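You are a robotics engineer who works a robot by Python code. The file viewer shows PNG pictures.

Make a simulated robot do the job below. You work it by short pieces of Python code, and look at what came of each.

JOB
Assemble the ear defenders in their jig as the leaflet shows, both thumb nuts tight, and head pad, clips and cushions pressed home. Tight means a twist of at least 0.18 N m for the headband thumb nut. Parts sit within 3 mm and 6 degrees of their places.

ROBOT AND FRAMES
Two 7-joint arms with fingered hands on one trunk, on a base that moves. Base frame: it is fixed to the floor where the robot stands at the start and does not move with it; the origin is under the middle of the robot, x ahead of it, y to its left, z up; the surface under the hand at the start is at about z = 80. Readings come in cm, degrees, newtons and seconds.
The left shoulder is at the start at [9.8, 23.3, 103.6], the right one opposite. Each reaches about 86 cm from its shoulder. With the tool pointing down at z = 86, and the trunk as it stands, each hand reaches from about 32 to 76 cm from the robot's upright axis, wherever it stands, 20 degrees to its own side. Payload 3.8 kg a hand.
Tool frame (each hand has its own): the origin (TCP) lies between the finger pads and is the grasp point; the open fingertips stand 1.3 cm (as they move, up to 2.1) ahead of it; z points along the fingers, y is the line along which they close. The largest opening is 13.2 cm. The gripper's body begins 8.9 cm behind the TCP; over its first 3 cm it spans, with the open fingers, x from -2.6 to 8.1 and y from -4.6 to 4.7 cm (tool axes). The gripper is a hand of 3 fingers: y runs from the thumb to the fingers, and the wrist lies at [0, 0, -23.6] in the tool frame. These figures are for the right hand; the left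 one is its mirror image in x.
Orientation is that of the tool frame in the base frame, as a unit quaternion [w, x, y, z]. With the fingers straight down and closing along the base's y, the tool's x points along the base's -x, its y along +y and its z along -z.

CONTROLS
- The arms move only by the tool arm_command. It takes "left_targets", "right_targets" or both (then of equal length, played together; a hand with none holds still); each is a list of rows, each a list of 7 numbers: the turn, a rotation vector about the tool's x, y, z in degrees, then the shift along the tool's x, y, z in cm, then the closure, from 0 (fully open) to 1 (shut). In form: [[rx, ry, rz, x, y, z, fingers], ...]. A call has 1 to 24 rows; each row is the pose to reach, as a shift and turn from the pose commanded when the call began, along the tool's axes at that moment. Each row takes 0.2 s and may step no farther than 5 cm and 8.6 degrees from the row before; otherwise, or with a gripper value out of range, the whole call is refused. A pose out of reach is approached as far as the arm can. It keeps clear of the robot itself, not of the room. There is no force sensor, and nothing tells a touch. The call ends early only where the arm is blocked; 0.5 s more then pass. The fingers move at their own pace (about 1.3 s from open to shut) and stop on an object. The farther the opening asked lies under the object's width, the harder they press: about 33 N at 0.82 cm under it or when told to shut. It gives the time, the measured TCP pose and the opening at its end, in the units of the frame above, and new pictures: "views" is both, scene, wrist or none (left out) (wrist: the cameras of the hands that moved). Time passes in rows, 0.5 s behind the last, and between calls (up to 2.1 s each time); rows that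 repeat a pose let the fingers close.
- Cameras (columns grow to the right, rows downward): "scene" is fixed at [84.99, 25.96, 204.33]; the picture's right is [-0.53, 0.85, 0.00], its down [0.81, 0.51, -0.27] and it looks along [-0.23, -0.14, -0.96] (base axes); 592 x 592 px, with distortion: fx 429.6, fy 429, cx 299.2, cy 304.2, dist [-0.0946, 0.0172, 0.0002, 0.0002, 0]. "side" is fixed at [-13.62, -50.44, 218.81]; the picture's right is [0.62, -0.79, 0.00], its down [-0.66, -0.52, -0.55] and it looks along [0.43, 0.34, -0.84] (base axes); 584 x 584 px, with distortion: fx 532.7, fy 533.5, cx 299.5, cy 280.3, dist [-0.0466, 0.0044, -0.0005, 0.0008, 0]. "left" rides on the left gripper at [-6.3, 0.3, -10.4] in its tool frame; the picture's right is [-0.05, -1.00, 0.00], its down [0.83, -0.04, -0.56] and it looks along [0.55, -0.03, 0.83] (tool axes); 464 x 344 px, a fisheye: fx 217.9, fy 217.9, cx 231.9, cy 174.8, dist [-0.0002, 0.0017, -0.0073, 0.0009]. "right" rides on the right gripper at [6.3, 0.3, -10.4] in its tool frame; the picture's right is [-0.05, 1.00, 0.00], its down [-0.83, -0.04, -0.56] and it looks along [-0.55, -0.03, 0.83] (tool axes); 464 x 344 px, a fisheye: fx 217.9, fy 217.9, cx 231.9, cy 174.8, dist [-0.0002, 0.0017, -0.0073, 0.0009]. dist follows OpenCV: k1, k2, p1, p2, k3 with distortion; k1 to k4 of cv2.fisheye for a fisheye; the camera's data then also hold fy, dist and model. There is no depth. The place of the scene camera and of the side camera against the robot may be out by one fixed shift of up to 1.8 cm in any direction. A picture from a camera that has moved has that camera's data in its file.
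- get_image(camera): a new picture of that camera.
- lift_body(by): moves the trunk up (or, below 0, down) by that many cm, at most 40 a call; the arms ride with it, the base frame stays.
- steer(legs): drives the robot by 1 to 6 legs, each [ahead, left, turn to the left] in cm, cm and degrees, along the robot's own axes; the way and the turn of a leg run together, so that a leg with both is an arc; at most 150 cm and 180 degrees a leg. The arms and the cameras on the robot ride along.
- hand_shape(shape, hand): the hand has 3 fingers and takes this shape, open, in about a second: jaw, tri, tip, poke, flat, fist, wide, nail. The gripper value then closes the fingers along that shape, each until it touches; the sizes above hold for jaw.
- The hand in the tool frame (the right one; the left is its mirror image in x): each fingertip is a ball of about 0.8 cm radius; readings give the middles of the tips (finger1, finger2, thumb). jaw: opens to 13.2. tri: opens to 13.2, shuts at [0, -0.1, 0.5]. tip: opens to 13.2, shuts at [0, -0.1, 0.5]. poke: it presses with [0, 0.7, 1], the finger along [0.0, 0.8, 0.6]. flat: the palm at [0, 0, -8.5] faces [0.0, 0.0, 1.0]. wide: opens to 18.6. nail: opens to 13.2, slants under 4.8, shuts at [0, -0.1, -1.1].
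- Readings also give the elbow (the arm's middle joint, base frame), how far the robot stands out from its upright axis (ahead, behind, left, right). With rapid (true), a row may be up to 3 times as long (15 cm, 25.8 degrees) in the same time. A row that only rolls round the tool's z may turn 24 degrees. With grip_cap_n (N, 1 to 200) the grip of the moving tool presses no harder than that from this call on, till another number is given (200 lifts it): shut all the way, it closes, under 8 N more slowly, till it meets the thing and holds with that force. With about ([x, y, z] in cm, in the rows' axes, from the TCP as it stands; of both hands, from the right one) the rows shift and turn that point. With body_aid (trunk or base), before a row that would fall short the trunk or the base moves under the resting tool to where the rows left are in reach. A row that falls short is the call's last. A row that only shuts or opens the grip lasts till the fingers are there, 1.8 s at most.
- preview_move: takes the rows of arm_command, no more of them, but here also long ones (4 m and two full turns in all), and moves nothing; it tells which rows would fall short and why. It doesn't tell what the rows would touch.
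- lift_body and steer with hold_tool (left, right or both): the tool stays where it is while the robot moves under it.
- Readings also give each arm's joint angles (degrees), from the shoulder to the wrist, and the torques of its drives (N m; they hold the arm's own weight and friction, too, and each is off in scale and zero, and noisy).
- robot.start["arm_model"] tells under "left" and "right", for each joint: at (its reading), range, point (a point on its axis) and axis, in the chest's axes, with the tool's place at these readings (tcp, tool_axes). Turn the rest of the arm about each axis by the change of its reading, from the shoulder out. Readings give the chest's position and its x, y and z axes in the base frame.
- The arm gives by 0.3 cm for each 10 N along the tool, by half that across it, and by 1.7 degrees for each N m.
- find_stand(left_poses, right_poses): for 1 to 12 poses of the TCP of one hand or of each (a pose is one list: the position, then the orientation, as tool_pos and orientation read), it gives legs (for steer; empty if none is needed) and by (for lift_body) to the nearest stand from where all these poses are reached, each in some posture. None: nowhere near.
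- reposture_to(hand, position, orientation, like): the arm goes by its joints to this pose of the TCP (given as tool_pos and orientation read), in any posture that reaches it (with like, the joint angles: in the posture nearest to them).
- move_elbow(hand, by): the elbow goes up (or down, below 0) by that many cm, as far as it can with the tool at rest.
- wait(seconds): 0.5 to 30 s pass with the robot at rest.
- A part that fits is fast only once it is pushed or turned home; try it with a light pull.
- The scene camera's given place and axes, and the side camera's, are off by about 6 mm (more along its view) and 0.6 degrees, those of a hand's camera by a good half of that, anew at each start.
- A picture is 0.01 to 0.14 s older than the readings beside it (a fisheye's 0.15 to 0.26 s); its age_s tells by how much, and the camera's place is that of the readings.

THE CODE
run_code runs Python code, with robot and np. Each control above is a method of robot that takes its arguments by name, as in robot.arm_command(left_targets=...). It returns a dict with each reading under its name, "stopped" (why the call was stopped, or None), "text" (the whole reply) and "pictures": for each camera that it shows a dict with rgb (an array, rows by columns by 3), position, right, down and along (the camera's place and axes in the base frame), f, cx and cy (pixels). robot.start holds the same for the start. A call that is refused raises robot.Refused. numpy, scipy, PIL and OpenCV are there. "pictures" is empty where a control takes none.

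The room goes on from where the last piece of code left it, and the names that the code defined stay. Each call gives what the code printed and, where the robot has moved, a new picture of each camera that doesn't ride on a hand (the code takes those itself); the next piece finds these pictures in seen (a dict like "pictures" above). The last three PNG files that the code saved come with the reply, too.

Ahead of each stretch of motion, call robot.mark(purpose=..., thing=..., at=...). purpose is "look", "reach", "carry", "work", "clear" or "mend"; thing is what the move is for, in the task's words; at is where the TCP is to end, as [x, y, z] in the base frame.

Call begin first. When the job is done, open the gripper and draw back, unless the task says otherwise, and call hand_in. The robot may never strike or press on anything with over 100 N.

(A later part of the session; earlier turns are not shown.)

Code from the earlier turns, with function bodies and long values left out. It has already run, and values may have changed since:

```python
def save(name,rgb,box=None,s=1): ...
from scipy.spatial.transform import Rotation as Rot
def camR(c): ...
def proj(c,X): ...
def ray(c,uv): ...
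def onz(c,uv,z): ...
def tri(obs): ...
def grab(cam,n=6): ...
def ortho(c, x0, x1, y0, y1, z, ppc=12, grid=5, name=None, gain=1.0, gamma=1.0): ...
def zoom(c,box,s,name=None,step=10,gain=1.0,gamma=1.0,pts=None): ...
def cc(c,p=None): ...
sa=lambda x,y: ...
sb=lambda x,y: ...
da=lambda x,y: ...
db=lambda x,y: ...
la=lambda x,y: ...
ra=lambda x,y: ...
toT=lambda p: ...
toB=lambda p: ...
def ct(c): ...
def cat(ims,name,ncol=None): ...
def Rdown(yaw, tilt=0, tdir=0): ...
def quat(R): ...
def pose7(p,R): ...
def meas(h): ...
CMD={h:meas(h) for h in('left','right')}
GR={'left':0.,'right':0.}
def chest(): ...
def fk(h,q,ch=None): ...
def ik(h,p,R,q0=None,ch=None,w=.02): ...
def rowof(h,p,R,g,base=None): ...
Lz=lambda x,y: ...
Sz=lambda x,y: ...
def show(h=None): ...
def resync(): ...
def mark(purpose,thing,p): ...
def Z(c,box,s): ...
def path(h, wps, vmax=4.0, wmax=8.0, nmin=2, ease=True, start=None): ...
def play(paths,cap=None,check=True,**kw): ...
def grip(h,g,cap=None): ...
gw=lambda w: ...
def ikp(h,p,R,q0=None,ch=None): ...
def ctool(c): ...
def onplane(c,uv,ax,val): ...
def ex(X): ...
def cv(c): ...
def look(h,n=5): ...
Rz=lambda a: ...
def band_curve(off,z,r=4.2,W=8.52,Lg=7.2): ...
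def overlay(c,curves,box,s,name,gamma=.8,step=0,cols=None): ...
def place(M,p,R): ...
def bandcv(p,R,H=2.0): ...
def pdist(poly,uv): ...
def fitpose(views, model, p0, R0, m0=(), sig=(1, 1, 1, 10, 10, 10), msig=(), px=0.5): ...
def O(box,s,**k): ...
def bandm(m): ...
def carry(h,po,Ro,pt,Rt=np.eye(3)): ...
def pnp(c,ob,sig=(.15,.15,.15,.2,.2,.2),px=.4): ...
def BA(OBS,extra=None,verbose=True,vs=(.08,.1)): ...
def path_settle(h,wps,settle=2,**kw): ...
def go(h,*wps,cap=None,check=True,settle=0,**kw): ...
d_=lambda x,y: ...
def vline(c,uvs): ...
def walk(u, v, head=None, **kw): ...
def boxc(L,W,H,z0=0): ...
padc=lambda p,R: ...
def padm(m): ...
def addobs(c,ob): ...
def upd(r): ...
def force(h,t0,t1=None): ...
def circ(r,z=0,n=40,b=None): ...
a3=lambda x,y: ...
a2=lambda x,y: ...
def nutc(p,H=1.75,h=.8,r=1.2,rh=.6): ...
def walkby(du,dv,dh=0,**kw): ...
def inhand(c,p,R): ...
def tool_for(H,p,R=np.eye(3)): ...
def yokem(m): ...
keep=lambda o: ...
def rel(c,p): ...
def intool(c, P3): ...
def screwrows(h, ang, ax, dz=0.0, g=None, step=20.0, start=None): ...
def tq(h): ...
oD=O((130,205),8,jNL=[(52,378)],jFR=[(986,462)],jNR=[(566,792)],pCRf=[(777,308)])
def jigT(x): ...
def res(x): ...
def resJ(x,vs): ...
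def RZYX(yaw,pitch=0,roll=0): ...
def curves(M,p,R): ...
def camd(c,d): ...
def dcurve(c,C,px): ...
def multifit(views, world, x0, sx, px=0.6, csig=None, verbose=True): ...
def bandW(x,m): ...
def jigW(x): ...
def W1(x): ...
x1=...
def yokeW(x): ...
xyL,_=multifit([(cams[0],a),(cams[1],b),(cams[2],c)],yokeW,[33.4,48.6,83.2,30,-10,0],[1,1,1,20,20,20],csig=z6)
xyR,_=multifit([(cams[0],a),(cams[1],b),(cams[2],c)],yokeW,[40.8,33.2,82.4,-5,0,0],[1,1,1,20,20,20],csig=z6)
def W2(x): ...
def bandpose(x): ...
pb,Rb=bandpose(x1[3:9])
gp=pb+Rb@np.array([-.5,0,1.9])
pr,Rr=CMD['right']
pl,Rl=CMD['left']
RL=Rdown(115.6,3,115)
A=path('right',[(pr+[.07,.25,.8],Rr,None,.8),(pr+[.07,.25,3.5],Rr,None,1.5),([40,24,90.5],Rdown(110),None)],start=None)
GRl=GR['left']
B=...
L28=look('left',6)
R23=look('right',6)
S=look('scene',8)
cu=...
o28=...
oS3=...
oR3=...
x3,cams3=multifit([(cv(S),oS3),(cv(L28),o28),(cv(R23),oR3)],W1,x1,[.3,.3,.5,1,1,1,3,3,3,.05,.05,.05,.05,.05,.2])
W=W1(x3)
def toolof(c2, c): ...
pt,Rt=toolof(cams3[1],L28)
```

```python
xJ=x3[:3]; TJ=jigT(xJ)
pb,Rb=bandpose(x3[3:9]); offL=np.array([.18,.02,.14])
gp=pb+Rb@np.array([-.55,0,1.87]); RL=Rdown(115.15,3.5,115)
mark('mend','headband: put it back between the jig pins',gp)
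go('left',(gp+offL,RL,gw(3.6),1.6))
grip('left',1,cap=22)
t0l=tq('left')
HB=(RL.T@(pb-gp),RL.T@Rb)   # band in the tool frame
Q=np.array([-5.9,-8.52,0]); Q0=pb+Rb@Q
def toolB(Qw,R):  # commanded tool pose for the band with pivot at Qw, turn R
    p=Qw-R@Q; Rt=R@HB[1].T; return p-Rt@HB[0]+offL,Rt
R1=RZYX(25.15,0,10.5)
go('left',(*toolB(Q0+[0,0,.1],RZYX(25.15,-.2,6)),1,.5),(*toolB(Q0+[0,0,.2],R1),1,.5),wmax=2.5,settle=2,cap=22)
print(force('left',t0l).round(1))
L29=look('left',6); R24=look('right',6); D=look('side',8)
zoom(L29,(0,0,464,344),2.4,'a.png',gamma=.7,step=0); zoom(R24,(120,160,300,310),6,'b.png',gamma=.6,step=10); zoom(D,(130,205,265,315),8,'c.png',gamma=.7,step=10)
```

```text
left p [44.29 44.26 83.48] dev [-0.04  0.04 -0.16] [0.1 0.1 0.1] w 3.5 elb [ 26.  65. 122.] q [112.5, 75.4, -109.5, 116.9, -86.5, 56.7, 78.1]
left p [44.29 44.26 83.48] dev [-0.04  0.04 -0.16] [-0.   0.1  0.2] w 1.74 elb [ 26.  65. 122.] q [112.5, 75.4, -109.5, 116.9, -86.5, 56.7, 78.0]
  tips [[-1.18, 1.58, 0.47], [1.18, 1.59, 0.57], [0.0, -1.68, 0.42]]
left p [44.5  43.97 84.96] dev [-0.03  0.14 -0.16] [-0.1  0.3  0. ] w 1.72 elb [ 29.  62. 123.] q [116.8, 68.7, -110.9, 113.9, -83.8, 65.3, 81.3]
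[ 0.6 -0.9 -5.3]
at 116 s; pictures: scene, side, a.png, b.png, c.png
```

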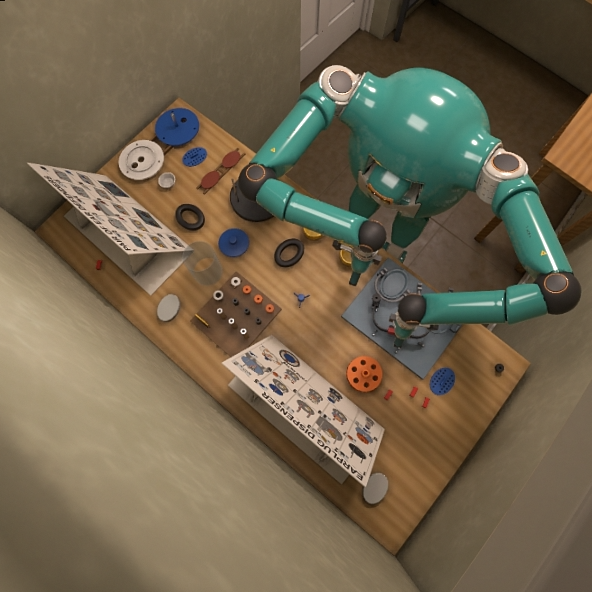

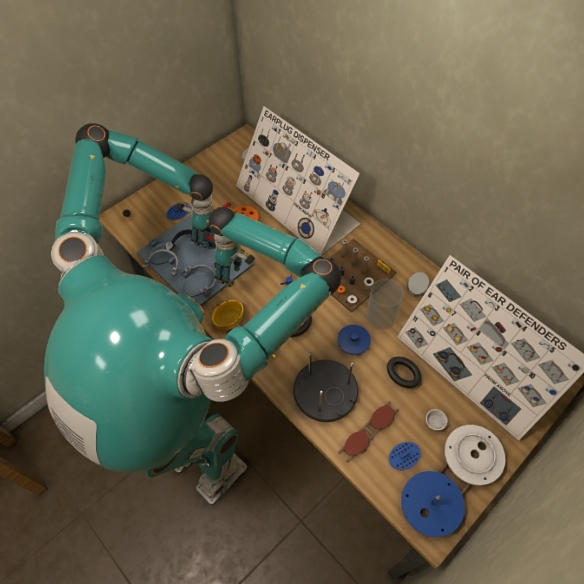

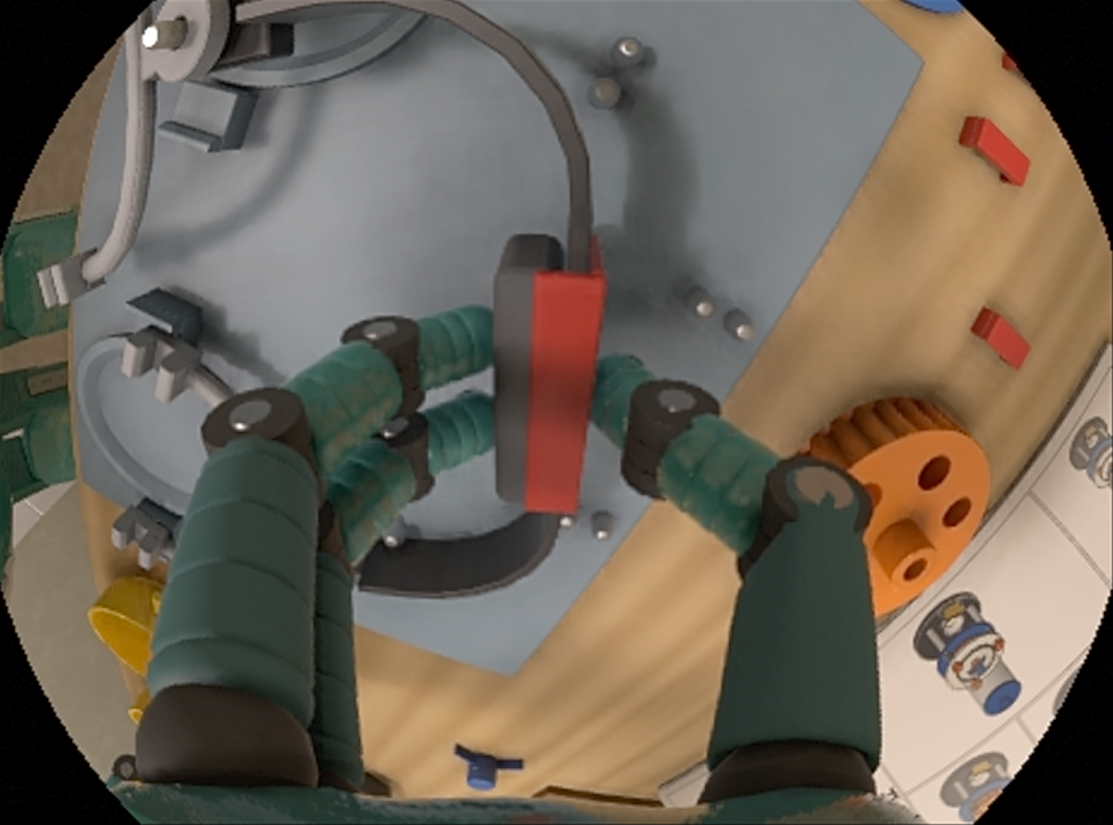

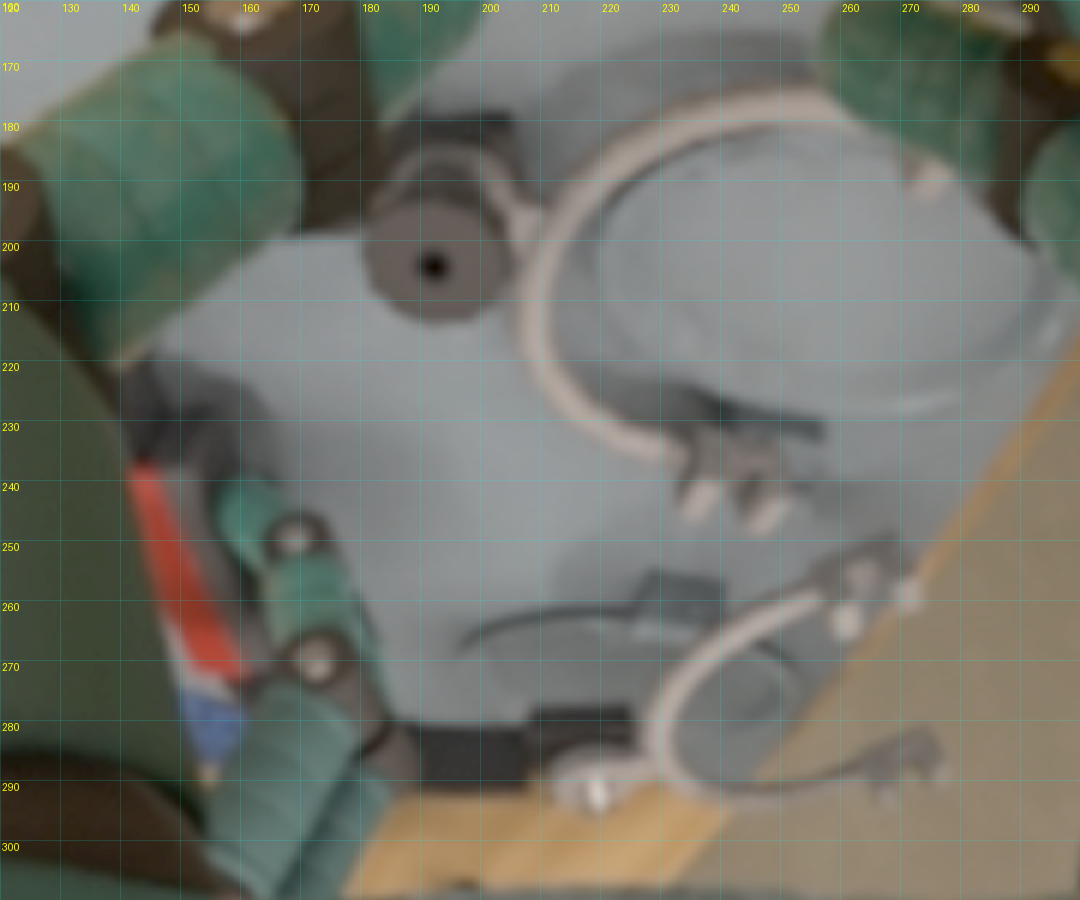

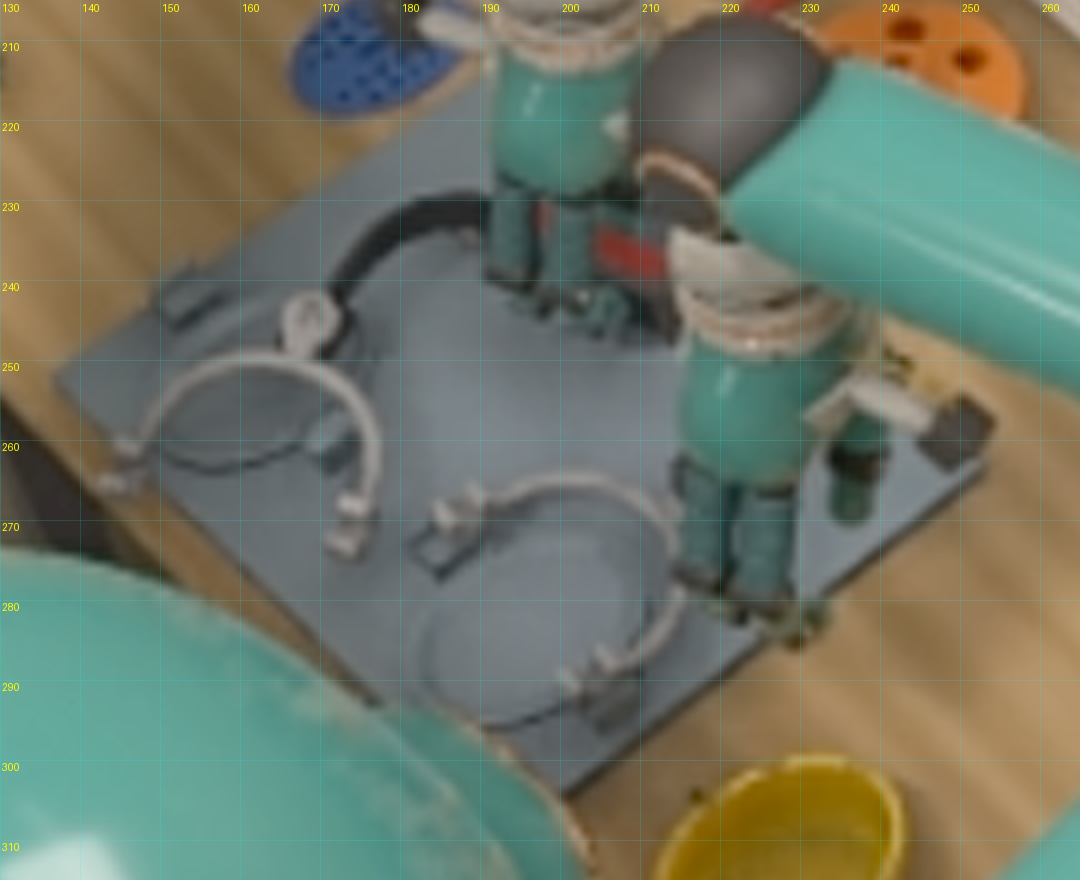

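```python
o29=O((0,0),2.4,pLo=[(629,47)],pLi=[(604,93)],pCLn=[(704,308)],pCLf=[(743,331)],pCRn=[(566,521)],pCRf=[(604,533)],pRi=[(391,540)],jFL=[(924,62)],jFR=[(514,678)],qLi=[(536,270)],qLo=[(606,277)],qRi=[(526,510)],qRo=[(577,513)],sL=[(151,37)],ct=[(260,12),(440,4),(510,48),(562,115),(579,200),(540,560),(490,588),(400,594)],y_mA=[(66,283)],y_mD=[(49,287)],y_w=[(140,100),(137,180),(120,240)])
oR4=O((120,160),6,nut=[(433,266)],sL=[(597,795)],y_mA=[(846,622)],y_mD=[(907,595)],y_w=[(790,612),(700,670),(658,740),(700,790),(800,793)],y_pA=[(880,790)],y_pD=[(930,772)],qRi=[(152,465)],qLi=[(245,675)])+O((0,0),2.4,jFR=[(283,293)])
oD4=oD[:2]+O((130,205),8,y_e=[(310,320)],y_mA=[(352,503)],y_mD=[(343,543)],y_pA=[(127,447)],y_pD=[(115,482)],y_w=[(160,405),(220,362),(300,365),(355,405),(373,460)],ot=[(345,275),(400,215),(460,195)])
def W4(x):
    W=W1(x[:15]); W.update({'y_'+k:v for k,v in yokeW(x[15:21]).items()}); return W
x0=np.r_[x3,33.6,48.3,86,35,-17,0]; x0[5]+=1.5; x0[8]=10.5
x4,cams4=multifit([(cv(D),oD4),(cv(L29),o29),(cv(R24),oR4)],W4,x0,[.1,.1,.2,1,1,1,3,5,5,.03,.03,.03,.03,.05,.1,1,1,1,20,20,20])
W=W4(x4); print(W['sL'],W['sR'],W['nut'])
YB={'pb':[-8.93,5.4,0],'pb2':[-8.93,4.2,0],'mb':[-8.93,-5.4,0],'mb2':[-8.93,-4.2,0],'mb3':[-6.8,-5.4,0]}
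R=RZYX(*x4[18:21]); print({k:(R@np.array(v)+x4[15:18]).round(2).tolist() for k,v in YB.items()})
pt,Rt=toolof(cams4[1],L29); print('true-cmd',(pt-CMD['left'][0]).round(2),np.degrees(Rot.from_matrix(Rt@CMD['left'][1].T).as_rotvec()).round(2))
pb,Rb=bandpose(x4[3:9]); print('Q',pb+Rb@Q,Q0)
```

```text
side [ 0.02  0.06  0.01  0.   -0.    0.  ] jNL[-0.1, -0.2] jFR[-0.0, 0.1] y_e[-0.1, -0.7] y_mA[0.3, 0.5] y_mD[-0.3, 0.4] y_pA[-0.0, 0.1] y_pD[-0.2, 0.5] y_w[0.2] y_w[0.2] y_w[-0.7] y_w[-0.4] y_w[-0.4] ot[-0.9] ot[-0.5] ot[0.2]
left [-0.02 -0.02 -0.01  0.03  0.02 -0.01] pLo[-0.6, 0.4] pLi[-0.4, -0.8] pCLn[-0.1, 0.2] pCLf[0.6, -0.2] pCRn[0.7, 0.2] pCRf[0.0, 0.8] pRi[0.4, -0.4] jFL[0.0, 0.4] jFR[0.1, -0.9] qLi[-0.1, 0.5] qLo[-0.1, -0.5] qRi[0.4, 0.1] qRo[-0.1, -0.0] sL[0.8, 0.4] ct[-0.6] ct[0.1] ct[-0.0] ct[1.0] ct[-0.8] ct[0.5] ct[-0.6] ct[0.2] y_mA[-2.1, 0.0] y_mD[-0.0, -0.4] y_w[-0.8] y_w[1.2] y_w[-0.0]
right [ 0.02  0.04 -0.14  0.01 -0.02  0.04] nut[-0.2, -0.1] sL[-0.1, 2.9] y_mA[-0.2, 0.1] y_mD[0.2, -0.3] y_w[-2.0] y_w[-0.8] y_w[-1.2] y_w[-1.0] y_w[0.4] y_pA[0.5, 0.7] y_pD[0.6, -0.4] qRi[0.2, 0.5] qLi[0.6, -0.3] jFR[0.5, 0.2]
x [-5.500e-01  1.960e+00  1.180e+00  4.482e+01  4.429e+01  8.299e+01
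  2.433e+01 -4.700e-01  9.580e+00  5.200e-01 -7.700e-01  3.250e+00
  2.510e+00 -3.000e-02  3.910e+00  3.422e+01  4.851e+01  8.620e+01
  2.960e+01 -1.949e+01  5.300e-01] 
sd [0.07 0.07 0.14 0.07 0.08 0.06 0.21 0.62 0.3  0.02 0.02 0.02 0.03 0.04
 0.09 0.09 0.09 0.1  0.56 0.75 0.64]
[[34.03259692 48.1086901  87.20454526]] [[40.98451296 32.79002119 84.36679153]] [41.04629711 32.63375064 85.3617246 ]
{'pb': [24.22, 49.04, 83.26], 'pb2': [24.82, 48.0, 83.25], 'mb': [29.59, 39.67, 83.17], 'mb2': [28.99, 40.71, 83.18], 'mb3': [31.33, 40.66, 83.88]}
true-cmd [-0.19 -0.09 -0.26] [-0.25  0.02 -0.1 ]
Q [42.91673659 34.20395479 81.5278122 ] [42.92566058 34.26273208 81.38864525]
at 116 s; pictures: none, as the robot has not moved
```

```python
def setHB(x,pt,Rt):
    global HB
    pb,Rb=bandpose(x[3:9]); p,R=CMD['left']
    HB=(R.T@(pb-p),R.T@Rb)  # against the commanded tool pose
offL=np.zeros(3); setHB(x4,pt,Rt)
xJ=(x3[:3]+x4[:3])/2; TJ=jigT(xJ); yJ=xJ[2]
pS=TJ([49.02,40.75,81.38]); QS=pS+Rz(yJ)@Q; print(pS,QS)
Qn=pb+Rb@Q
mark('mend','headband: put it back between the jig pins',toolB(QS,Rz(yJ))[0])
wps=[(*toolB(Qn+[0,0,.3],RZYX(22.5,0,9.8)),1,1.2)]
for a in (16,9,yJ): 
    f=(22.5-a)/(22.5-yJ); wps.append((*toolB((Qn*(1-f)+(QS+[0,0,.15])*f)+[0,0,.3],RZYX(a,0,9.8)),1,1.2))
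go('left',*wps,wmax=3.5,settle=2,cap=22)
print(force('left',t0l).round(1))
L30=look('left',6); R25=look('right',6); D=look('side',8); S=look('scene',8)
zoom(L30,(0,0,464,344),2.4,'a.png',gamma=.7,step=0); zoom(R25,(120,160,300,310),6,'b.png',gamma=.6,step=10); cat([zoom(D,(130,205,265,315),6,None,gamma=.7,step=10),zoom(S,(360,255,475,365),6,None,gamma=.7,step=10)],'c.png',2)
```

```text
[48.48135477 42.90687386 81.38      ] [42.76505182 34.26255316 81.38      ]
left p [48.05 42.39 85.26] dev [-0.01 -0.08 -0.15] [ 0.2  0.  -0. ] w 1.68 elb [ 31.  60. 123.] q [115.9, 63.8, -108.0, 107.7, -84.0, 67.1, 58.1]
[-0.1 -0.4 -4.2]
at 118 s; pictures: scene, side, a.png, b.png, c.png
```

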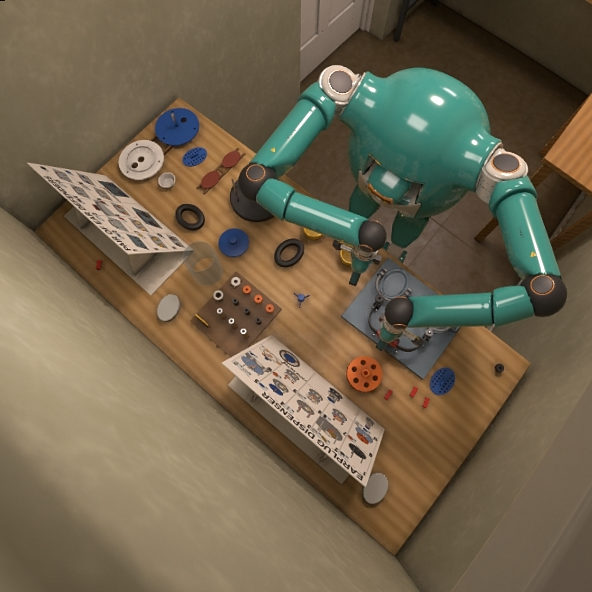

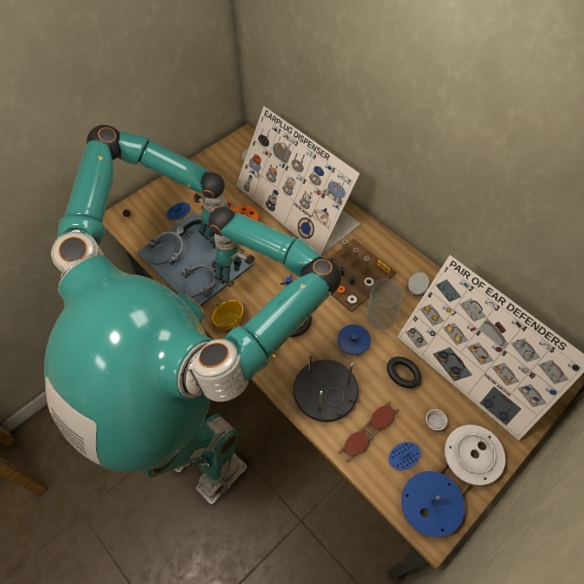

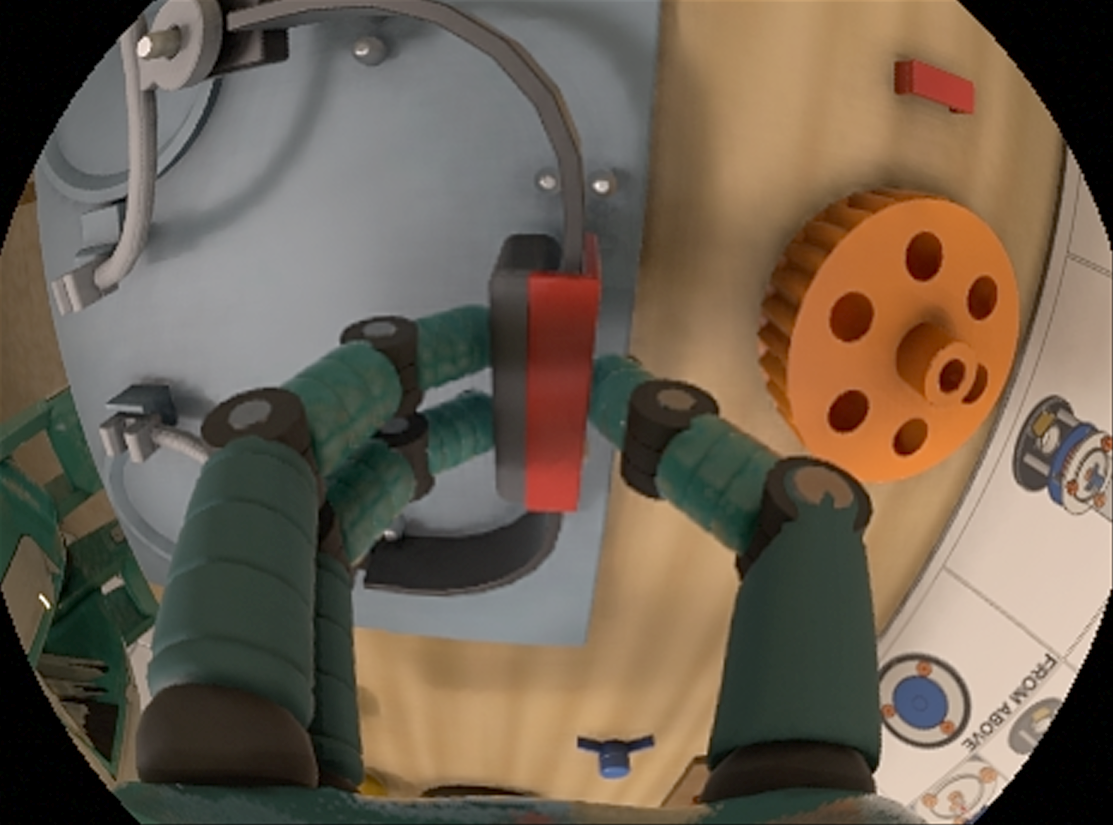

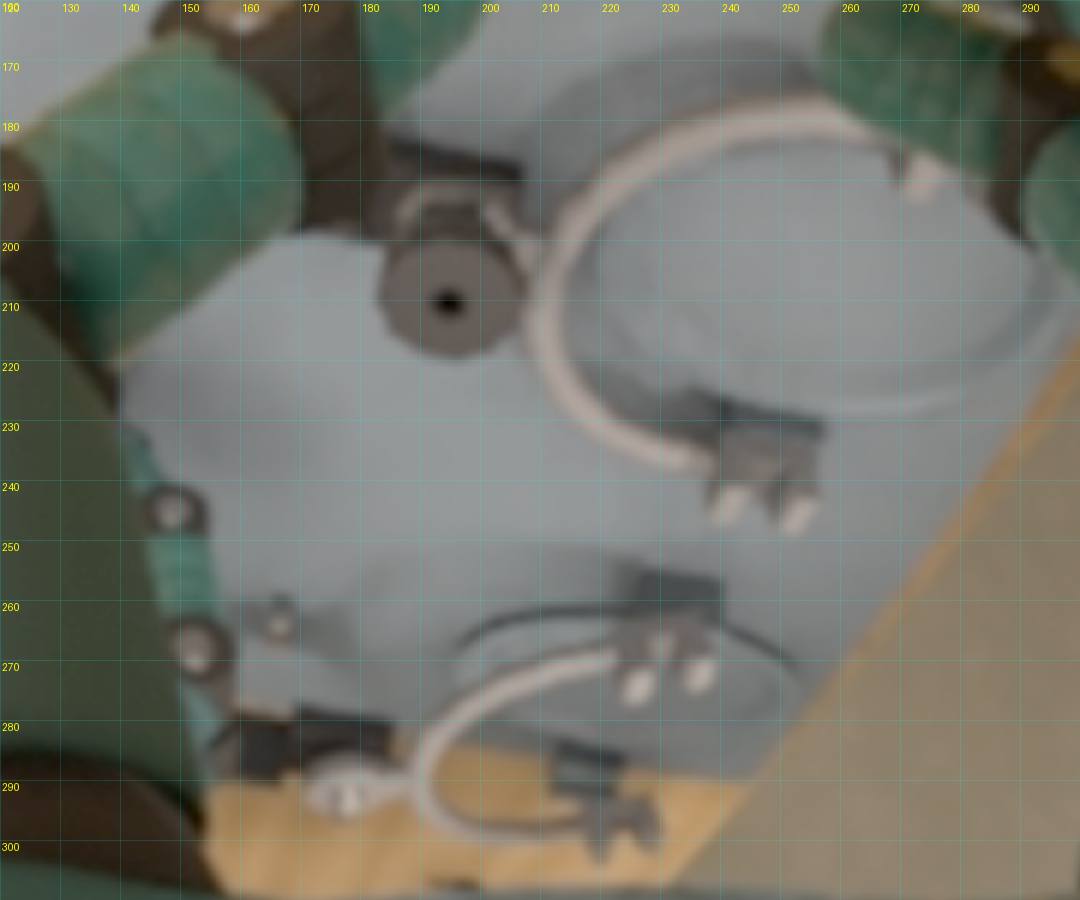

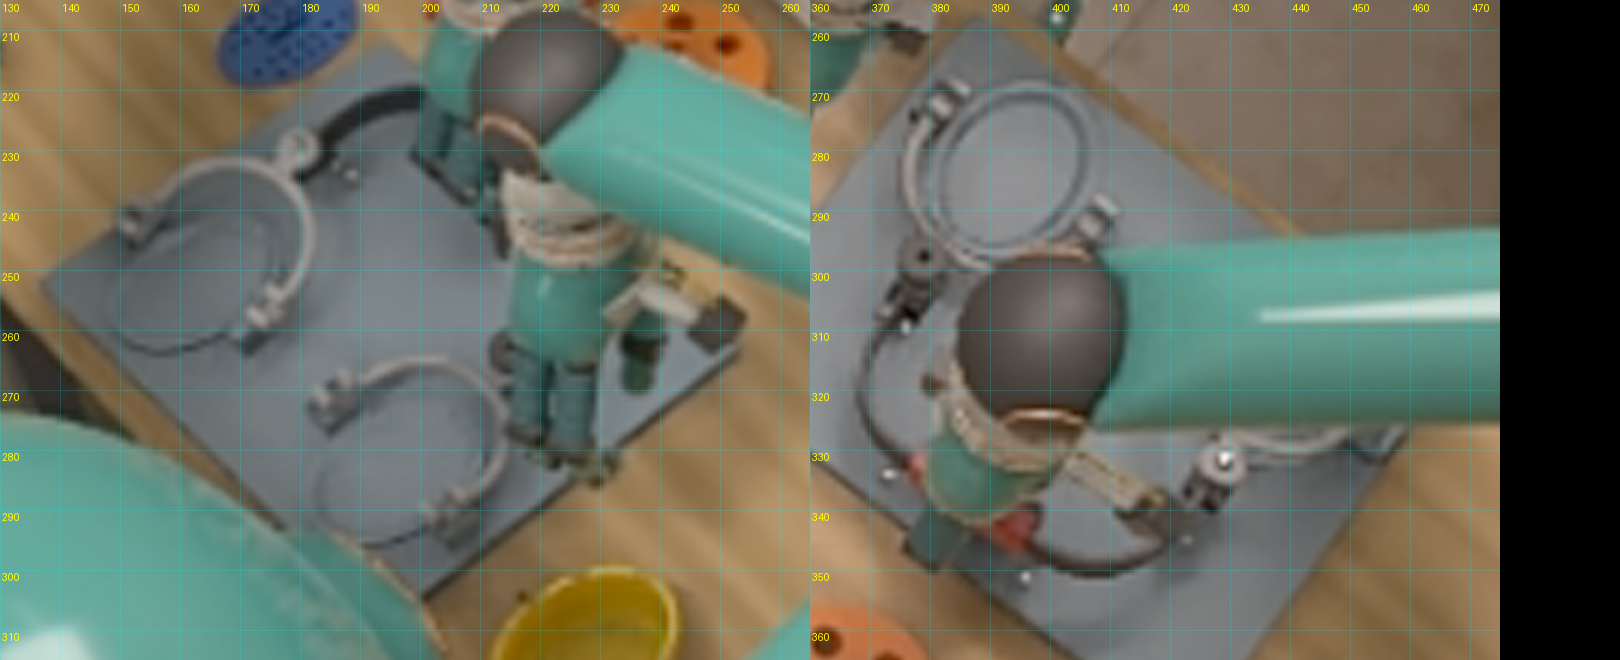

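```python
o30=O((0,0),2.4,pLi=[(364,48)],pCLn=[(547,183)],pCLf=[(602,186)],pRi=[(391,534)],jFR=[(586,646)],qLi=[(528,275)],qLo=[(599,279)],qRi=[(526,508)],qRo=[(576,511)],sL=[(146,46)],ct=[(260,18),(420,6),(500,48),(552,115),(571,200),(545,555),(490,586),(400,591)],y_mA=[(78,290)],y_mD=[(60,295)],y_w=[(142,110),(141,180),(128,250)])
oR5=O((120,160),6,nut=[(448,303)],y_mA=[(638,688)],y_mD=[(700,675)],y_w=[(580,662),(490,695),(425,770),(470,820),(560,830)],y_pA=[(600,848)],y_pD=[(648,840)],pLi=[(280,626)],y_e=[(350,790)])+O((0,0),2.4,jFR=[(283,293)])
oD5=oD[:2]+O((130,205),6,y_e=[(297,147)],y_mA=[(268,298)],y_mD=[(257,320)],y_w=[(170,190),(230,162),(290,190),(308,240)],ot=[(330,115),(375,92),(415,87)],pLi=[(351,174)],jFL=[(385,45)])
oS5=O((360,255),6,sL=[(1225-810,458)],nut=[(923-810,257)],pRi=[(906-810,326)],pCRf=[(888-810,473)],pCLf=[(1025-810,576)],pLo=[(1187-810,539)],ct=[(864-810,390),(880-810,440),(1060-810,568),(1110-810,573),(1150-810,556)])
x0=x4.copy(); x0[3:9]=[48.4,42.7,83.3,1.2,0,9.8]; x0[15:21]=[40.3,50.5,86.5,6,-19,0]
x5,cams5=multifit([(cv(D),oD5),(cv(L30),o30),(cv(R25),oR5),(cv(S),oS5)],W4,x0,[.1,.1,.2,1,1,1,3,5,5,.03,.03,.03,.03,.05,.1,1,1,1,20,20,20])
W=W4(x5); print(W['sL'],W['sR'],W['nut'])
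R=RZYX(*x5[18:21]); print({k:(R@np.array(v)+x5[15:18]).round(2).tolist() for k,v in YB.items()})
TJ=jigT(x5[:3]); print('rests',TJ([[33,44.5,0],[33,54,0]]).round(2), W['y_mA'],W['y_mD'],W['y_pA'],W['y_pD'])
pb,Rb=bandpose(x5[3:9]); print('Q',pb+Rb@Q,TJ([49.02,40.75,81.38])+Rz(x5[2])@Q)
```

```text
side [ 0.03 -0.    0.    0.   -0.   -0.01] jNL[-0.1, -0.3] jFR[-0.1, -0.1] y_e[-0.2, 0.2] y_mA[0.8, -0.4] y_mD[-0.5, 0.1] y_w[-0.5] y_w[0.2] y_w[-0.2] y_w[0.2] ot[0.8] ot[0.2] ot[0.1] pLi[0.1, 0.6] jFL[0.2, -0.6]
left [-0.03  0.05 -0.    0.08  0.19 -0.11] pLi[-0.9, 1.0] pCLn[0.3, 0.2] pCLf[0.4, -0.1] pRi[-0.3, -0.5] jFR[-0.1, -0.1] qLi[0.3, -0.1] qLo[0.1, -0.2] qRi[0.1, 0.2] qRo[0.1, -0.0] sL[0.3, 0.6] ct[-1.1] ct[-0.3] ct[0.5] ct[0.7] ct[-1.2] ct[1.2] ct[-0.5] ct[0.4] y_mA[-2.2, 0.2] y_mD[0.1, -0.2] y_w[-0.7] y_w[0.1] y_w[0.2]
right [-0.01 -0.   -0.05 -0.09 -0.08  0.09] nut[-0.1, 0.3] y_mA[0.5, -0.3] y_mD[0.4, -0.4] y_w[-0.9] y_w[0.0] y_w[-1.8] y_w[-1.0] y_w[0.5] y_pA[0.2, 0.3] y_pD[0.7, -0.4] pLi[0.1, -0.1] y_e[-0.5, 0.9] jFR[0.1, 0.2]
scene [-0.07 -0.07 -0.   -0.    0.    0.  ] sL[-0.1, 0.3] nut[-0.1, -0.1] pRi[0.1, 0.4] pCRf[0.2, 0.5] pCLf[-0.1, 1.0] pLo[-0.1, 0.6] ct[-0.5] ct[0.9] ct[1.9] ct[1.5] ct[0.6]
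x [-5.100e-01  1.950e+00  1.220e+00  4.850e+01  4.276e+01  8.333e+01
  1.990e+00 -7.900e-01  1.088e+01  5.100e-01 -8.000e-01  3.230e+00
  2.510e+00 -6.000e-02  3.850e+00  4.009e+01  5.069e+01  8.634e+01
  8.710e+00 -1.929e+01  2.890e+00] 
sd [0.07 0.07 0.14 0.07 0.07 0.09 0.24 0.74 0.31 0.02 0.02 0.02 0.03 0.04
 0.09 0.09 0.11 0.1  0.65 0.66 0.63]
[[39.95446914 50.29810133 87.67704807]] [[40.58027775 33.55616919 84.45840367]] [40.57358146 33.37587934 85.3948879 ]
{'pb': [30.85, 54.73, 83.64], 'pb2': [31.05, 53.54, 83.59], 'mb': [32.66, 44.09, 83.13], 'mb2': [32.46, 45.27, 83.19], 'mb3': [34.65, 44.4, 83.83]}
rests [[32.41 46.28  0.  ]
 [32.21 55.78  0.  ]] [[33.79909634 44.8106237  85.17932525]] [[32.32726513 44.58501686 84.65826764]] [[32.19341201 54.23410951 85.63473252]] [[30.7215808  54.00850267 85.11367492]]
Q [42.91865413 34.19469771 81.64472685] [42.79118602 34.22891021 81.38      ]
at 118 s; pictures: none, as the robot has not moved
```

```python
setHB(x5,None,None); xJ=(x3[:3]+x4[:3]+x5[:3])/3; TJ=jigT(xJ); yJ=xJ[2]
pS=TJ([49.02,40.75,81.38]); QS=pS+Rz(yJ)@Q
go('left',(*toolB(QS+[0,0,.35],RZYX(yJ+.2,-.4,8.5)),1,.6),(*toolB(QS+[0,0,.15],RZYX(yJ+.1,-.3,4)),1,.6),(*toolB(QS+[0,0,.1],RZYX(yJ+.1,-.3,.6)),1,.6),wmax=2.2,settle=2,cap=22)
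print(force('left',t0l).round(1))
L31=look('left',6); R26=look('right',6); D=look('side',8); S=look('scene',8)
zoom(L31,(0,0,464,344),2.4,'a.png',gamma=.7,step=0); zoom(R26,(120,160,300,310),6,'b.png',gamma=.6,step=10); cat([zoom(D,(130,205,265,315),6,None,gamma=.7,step=10),zoom(S,(360,255,475,365),6,None,gamma=.7,step=10)],'c.png',2)
```

```text
left p [47.99 43.02 83.68] dev [-0.05  0.02 -0.02] [-0.1  0.1  0. ] w 1.69 elb [ 28.  62. 120.] q [110.0, 69.0, -105.2, 105.6, -78.7, 60.1, 46.9]
[ 0.4 -0.4 -4.9]
at 120 s; pictures: scene, side, a.png, b.png, c.png
```

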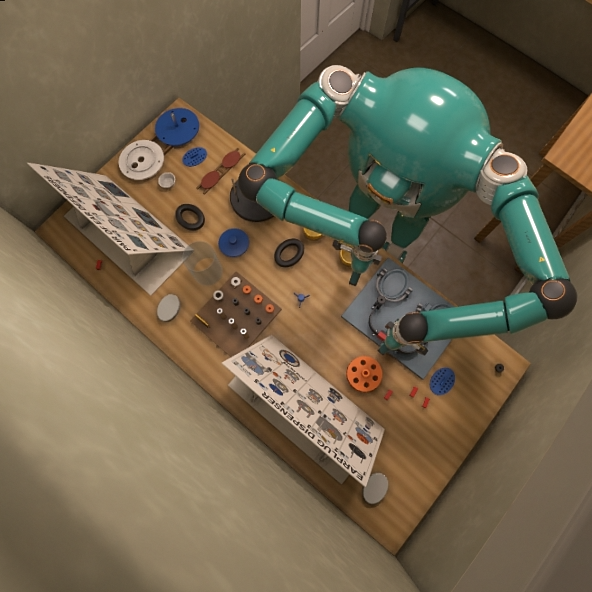

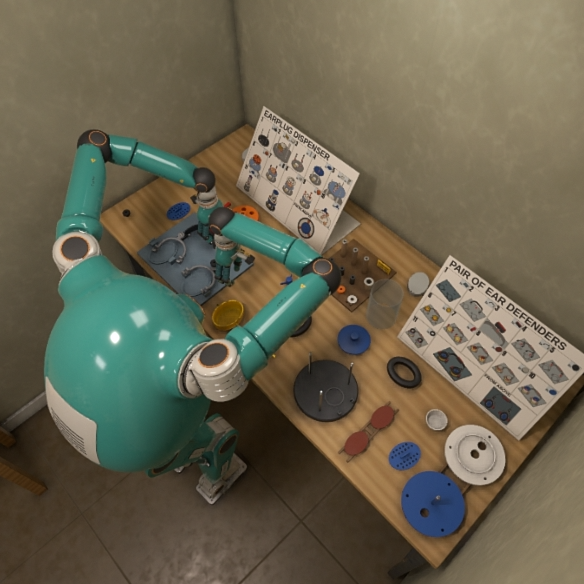

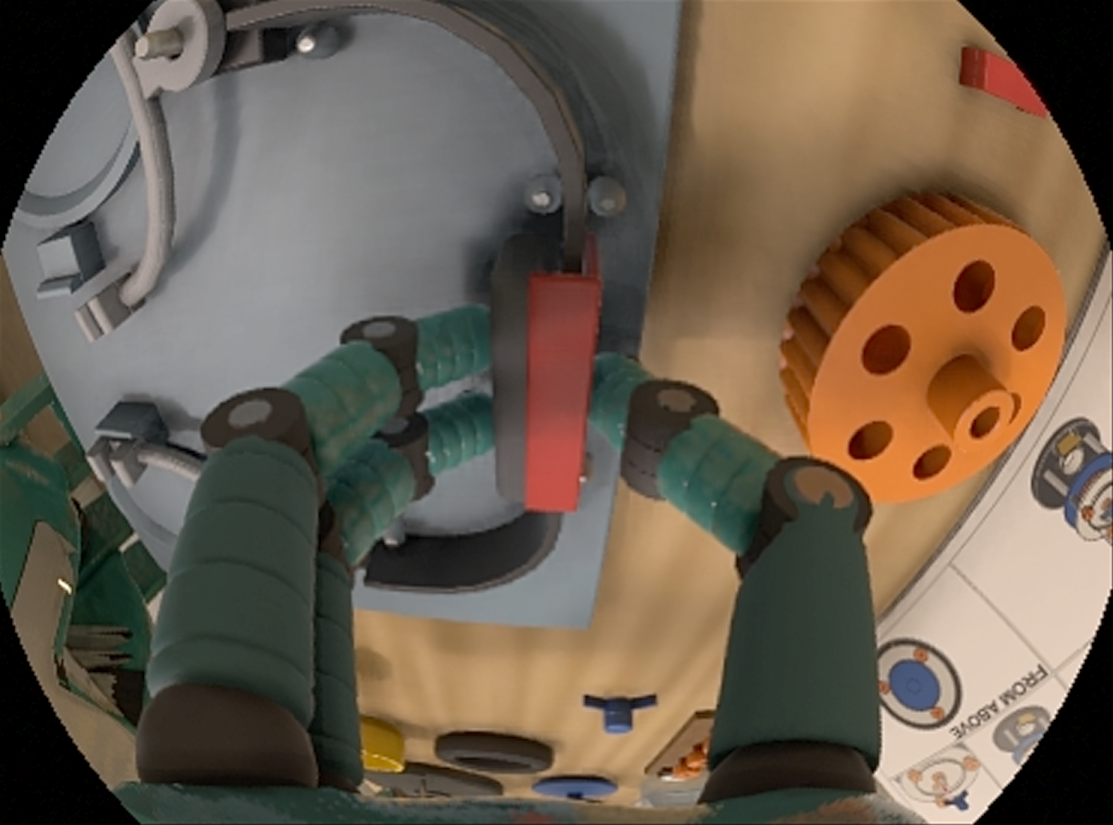

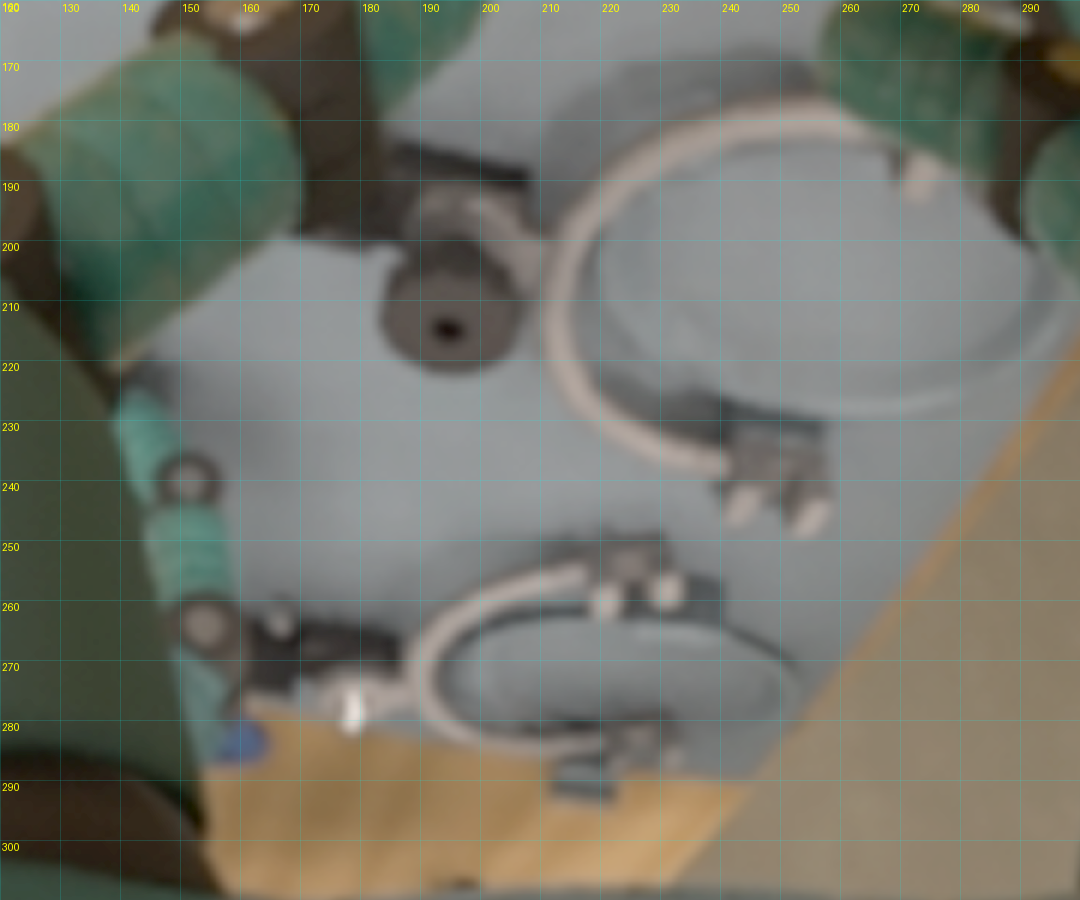

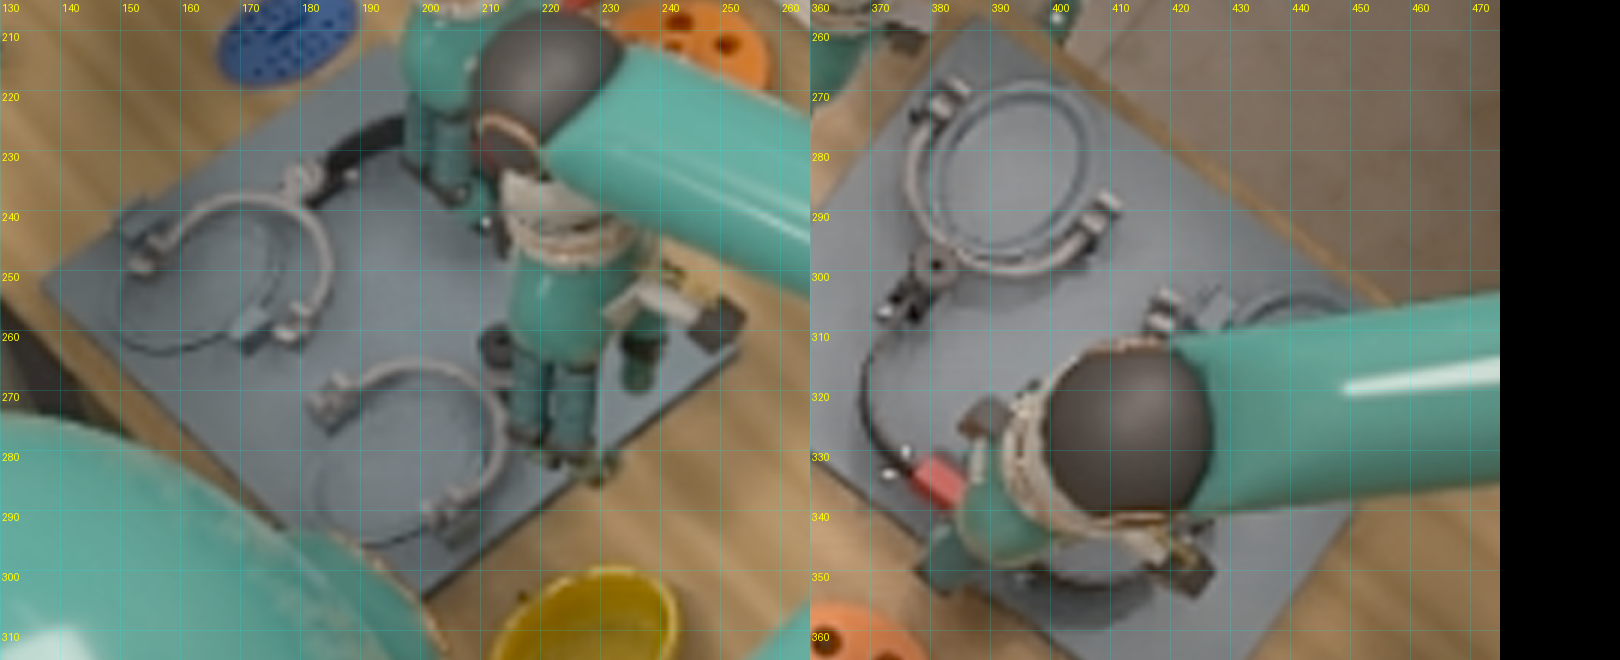

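```python
o31=O((0,0),2.4,pLi=[(307,43)],pCLn=[(541,198)],pCLf=[(610,199)],pRi=[(393,540)],jFR=[(590,629)],qLi=[(528,275)],qLo=[(599,279)],qRi=[(526,508)],qRo=[(576,511)],sL=[(143,46)],ct=[(260,16),(420,6),(500,48),(552,115),(571,200),(545,555),(490,584),(400,588)],y_mA=[(101,314)],y_mD=[(85,324)],y_w=[(143,110),(159,180),(152,260)])
oR6=O((120,160),6,nut=[(448,329)],y_mA=[(605,603)],y_mD=[(667,592)],y_w=[(560,577),(480,603),(420,675),(470,735),(560,748)],pLi=[(280,624)],y_e=[(352,697)])+O((0,0),2.4,jFR=[(283,293)])
oD6=oD[:2]+O((130,205),6,y_e=[(303,181)],y_mA=[(302,312)],y_mD=[(288,335)],y_pA=[(162,245)],y_pD=[(143,264)],y_w=[(200,212),(250,197),(305,218),(328,265)],ot=[(335,148),(370,124),(400,117)],pLi=[(351,174)],jFL=[(385,45)])
oS6=O((360,255),6,nut=[(937-810,264)],pRi=[(906-810,326)],pRo=[(885-810,311)],pCRf=[(888-810,473)],pCRn=[(906-810,453)],ct=[(866-810,390),(880-810,430)],qRi=[(925-810,458)],y_mA=[(1162-810,318)],y_mD=[(1165-810,297)])
x0=x5.copy(); x0[3:9]=[48.5,42.9,81.5,1.2,0,0.8]; x0[15:21]=[40.3,51.1,83,17,-12,0]
x6,cams6=multifit([(cv(D),oD6),(cv(L31),o31),(cv(R26),oR6),(cv(S),oS6)],W4,x0,[.1,.1,.2,1,1,1,3,5,5,.03,.03,.03,.03,.05,.1,1,1,1,20,20,20])
W=W4(x6); print(W['sL'],W['sR'],W['nut'])
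R=RZYX(*x6[18:21]); print({k:(R@np.array(v)+x6[15:18]).round(2).tolist() for k,v in YB.items()})
print(TJ([49.02,40.75,81.38]))
```

```text
side [-0.01  0.06  0.01  0.   -0.   -0.  ] jNL[0.2, -0.3] jFR[0.2, -0.2] y_e[0.1, -0.9] y_mA[-0.0, -0.0] y_mD[-0.3, 0.3] y_pA[-1.2, -0.3] y_pD[-0.7, 0.6] y_w[0.1] y_w[0.0] y_w[-0.3] y_w[0.1] ot[0.2] ot[0.4] ot[-0.1] pLi[0.4, 0.6] jFL[0.4, -0.6]
left [-0.04 -0.05 -0.06  0.09  0.13 -0.05] pLi[-0.1, -0.0] pCLn[0.4, 0.0] pCLf[-0.4, 0.3] pRi[-0.4, -0.2] jFR[0.3, -0.6] qLi[0.1, 0.0] qLo[-0.0, -0.0] qRi[0.0, 0.0] qRo[0.1, -0.1] sL[0.3, 0.6] ct[-0.9] ct[-0.8] ct[0.5] ct[0.7] ct[-1.1] ct[1.4] ct[-0.6] ct[0.0] y_mA[-0.5, 0.4] y_mD[-0.0, 0.1] y_w[-1.7] y_w[0.6] y_w[-0.3]
right [ 0.01  0.01 -0.07 -0.04 -0.09  0.09] nut[-0.1, 0.0] y_mA[0.1, -0.2] y_mD[0.3, -0.3] y_w[-1.3] y_w[-0.2] y_w[-0.8] y_w[-0.1] y_w[0.0] pLi[0.1, 0.2] y_e[0.5, 1.3] jFR[0.1, 0.3]
scene [-0.    0.01  0.    0.    0.   -0.  ] nut[-0.5, -0.2] pRi[-0.0, 0.2] pRo[-0.1, -0.1] pCRf[0.0, 0.3] pCRn[-0.1, -0.0] ct[-0.1] ct[-0.2] qRi[0.2, -0.9] y_mA[0.1, 0.7] y_mD[0.8, -0.2]
x [-4.800e-01  1.960e+00  1.250e+00  4.852e+01  4.288e+01  8.162e+01
  1.340e+00 -2.900e-01  1.060e+00  5.100e-01 -8.000e-01  3.230e+00
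  2.510e+00 -6.000e-02  3.850e+00  4.021e+01  5.133e+01  8.325e+01
  1.839e+01 -1.276e+01  1.500e-01] 
sd [0.07 0.07 0.13 0.07 0.07 0.08 0.24 0.7  0.29 0.02 0.02 0.02 0.03 0.04
 0.08 0.1  0.1  0.11 0.68 0.95 0.81]
[[40.09165299 51.15934335 84.63721054]] [[40.49160102 34.10693506 84.32254735]] [40.487193   34.08937441 85.26860141]
{'pb': [30.24, 53.7, 81.29], 'pb2': [30.62, 52.56, 81.29], 'mb': [33.65, 43.45, 81.26], 'mb2': [33.27, 44.59, 81.27], 'mb3': [35.62, 44.11, 81.73]}
[48.49051654 42.8953617  81.38      ]
at 120 s; pictures: none, as the robot has not moved
```

```python
setHB(x6,None,None)
go('left',(*toolB(QS+[0,0,-.05],RZYX(yJ,0,-.3)),1,.5),cap=22)
print(force('left',t0l).round(1))
grip('left',gw(3.3))
a_=np.radians(-50); GY=np.array([-6.85+5.04*np.cos(a_),5.04*np.sin(a_),.37])
Rf=Rdown(yJ+40); RyF=Rz(yJ)
xy=x6[15:21].copy(); xy[2]-=.25; xy[4]=-11
def yokegrip(xy,dz=.42):
    Ry=RZYX(*xy[3:6]); Rt=Ry@RyF.T@Rf; return xy[:3]+Ry@GY-Rt[:,2]*dz,Rt
pg,Rg=yokegrip(xy); print(pg)
p,R=CMD['left']
mark('mend','left yoke: swing it back onto its rests',pg)
go('left',(p+[0,0,3],R,None,1.5),((p+pg)/2+[0,0,5.5],Rdown(68,6,190),gw(2.6)),(pg-Rg[:,2]*4.2,Rg,gw(2.2)),settle=2,vmax=3)
L32=look('left',6); R27=look('right',6); D=look('side',8); S=look('scene',8)
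zoom(L32,(0,0,464,344),2.4,'a.png',gamma=.7,step=0); zoom(R27,(120,160,300,310),6,'b.png',gamma=.6,step=10); cat([zoom(D,(130,205,265,315),6,None,gamma=.7,step=10),zoom(S,(360,255,475,365),6,None,gamma=.7,step=10)],'c.png',2)
```

```text
left p [47.91 43.17 83.35] dev [-0.1   0.11 -0.01] [ 0.2 -0.   0.1] w 1.69 elb [ 28.  63. 120.] q [109.2, 69.6, -104.9, 105.4, -78.2, 59.2, 45.8]
[ 0.5 -0.8 -3.9]
left p [47.91 43.17 83.35] dev [-0.1   0.11 -0.01] [ 0.2 -0.   0.1] w 3.34 elb [ 28.  63. 120.] q [109.2, 69.5, -104.9, 105.4, -78.1, 59.3, 45.8]
  tips [[-1.15, 2.45, 0.57], [1.2, 2.52, 0.46], [-0.07, -2.55, 0.37]]
[37.92179063 46.49470547 83.07482253]
left p [37.11 46.1  87.1 ] dev [-0.06 -0.13 -0.1 ] [ 0.3 -0.1  0.1] w 2.42 elb [ 19.  68. 123.] q [114.6, 89.1, -109.0, 141.0, -106.6, 64.0, 39.3]
at 124 s; pictures: scene, side, a.png, b.png, c.png
```

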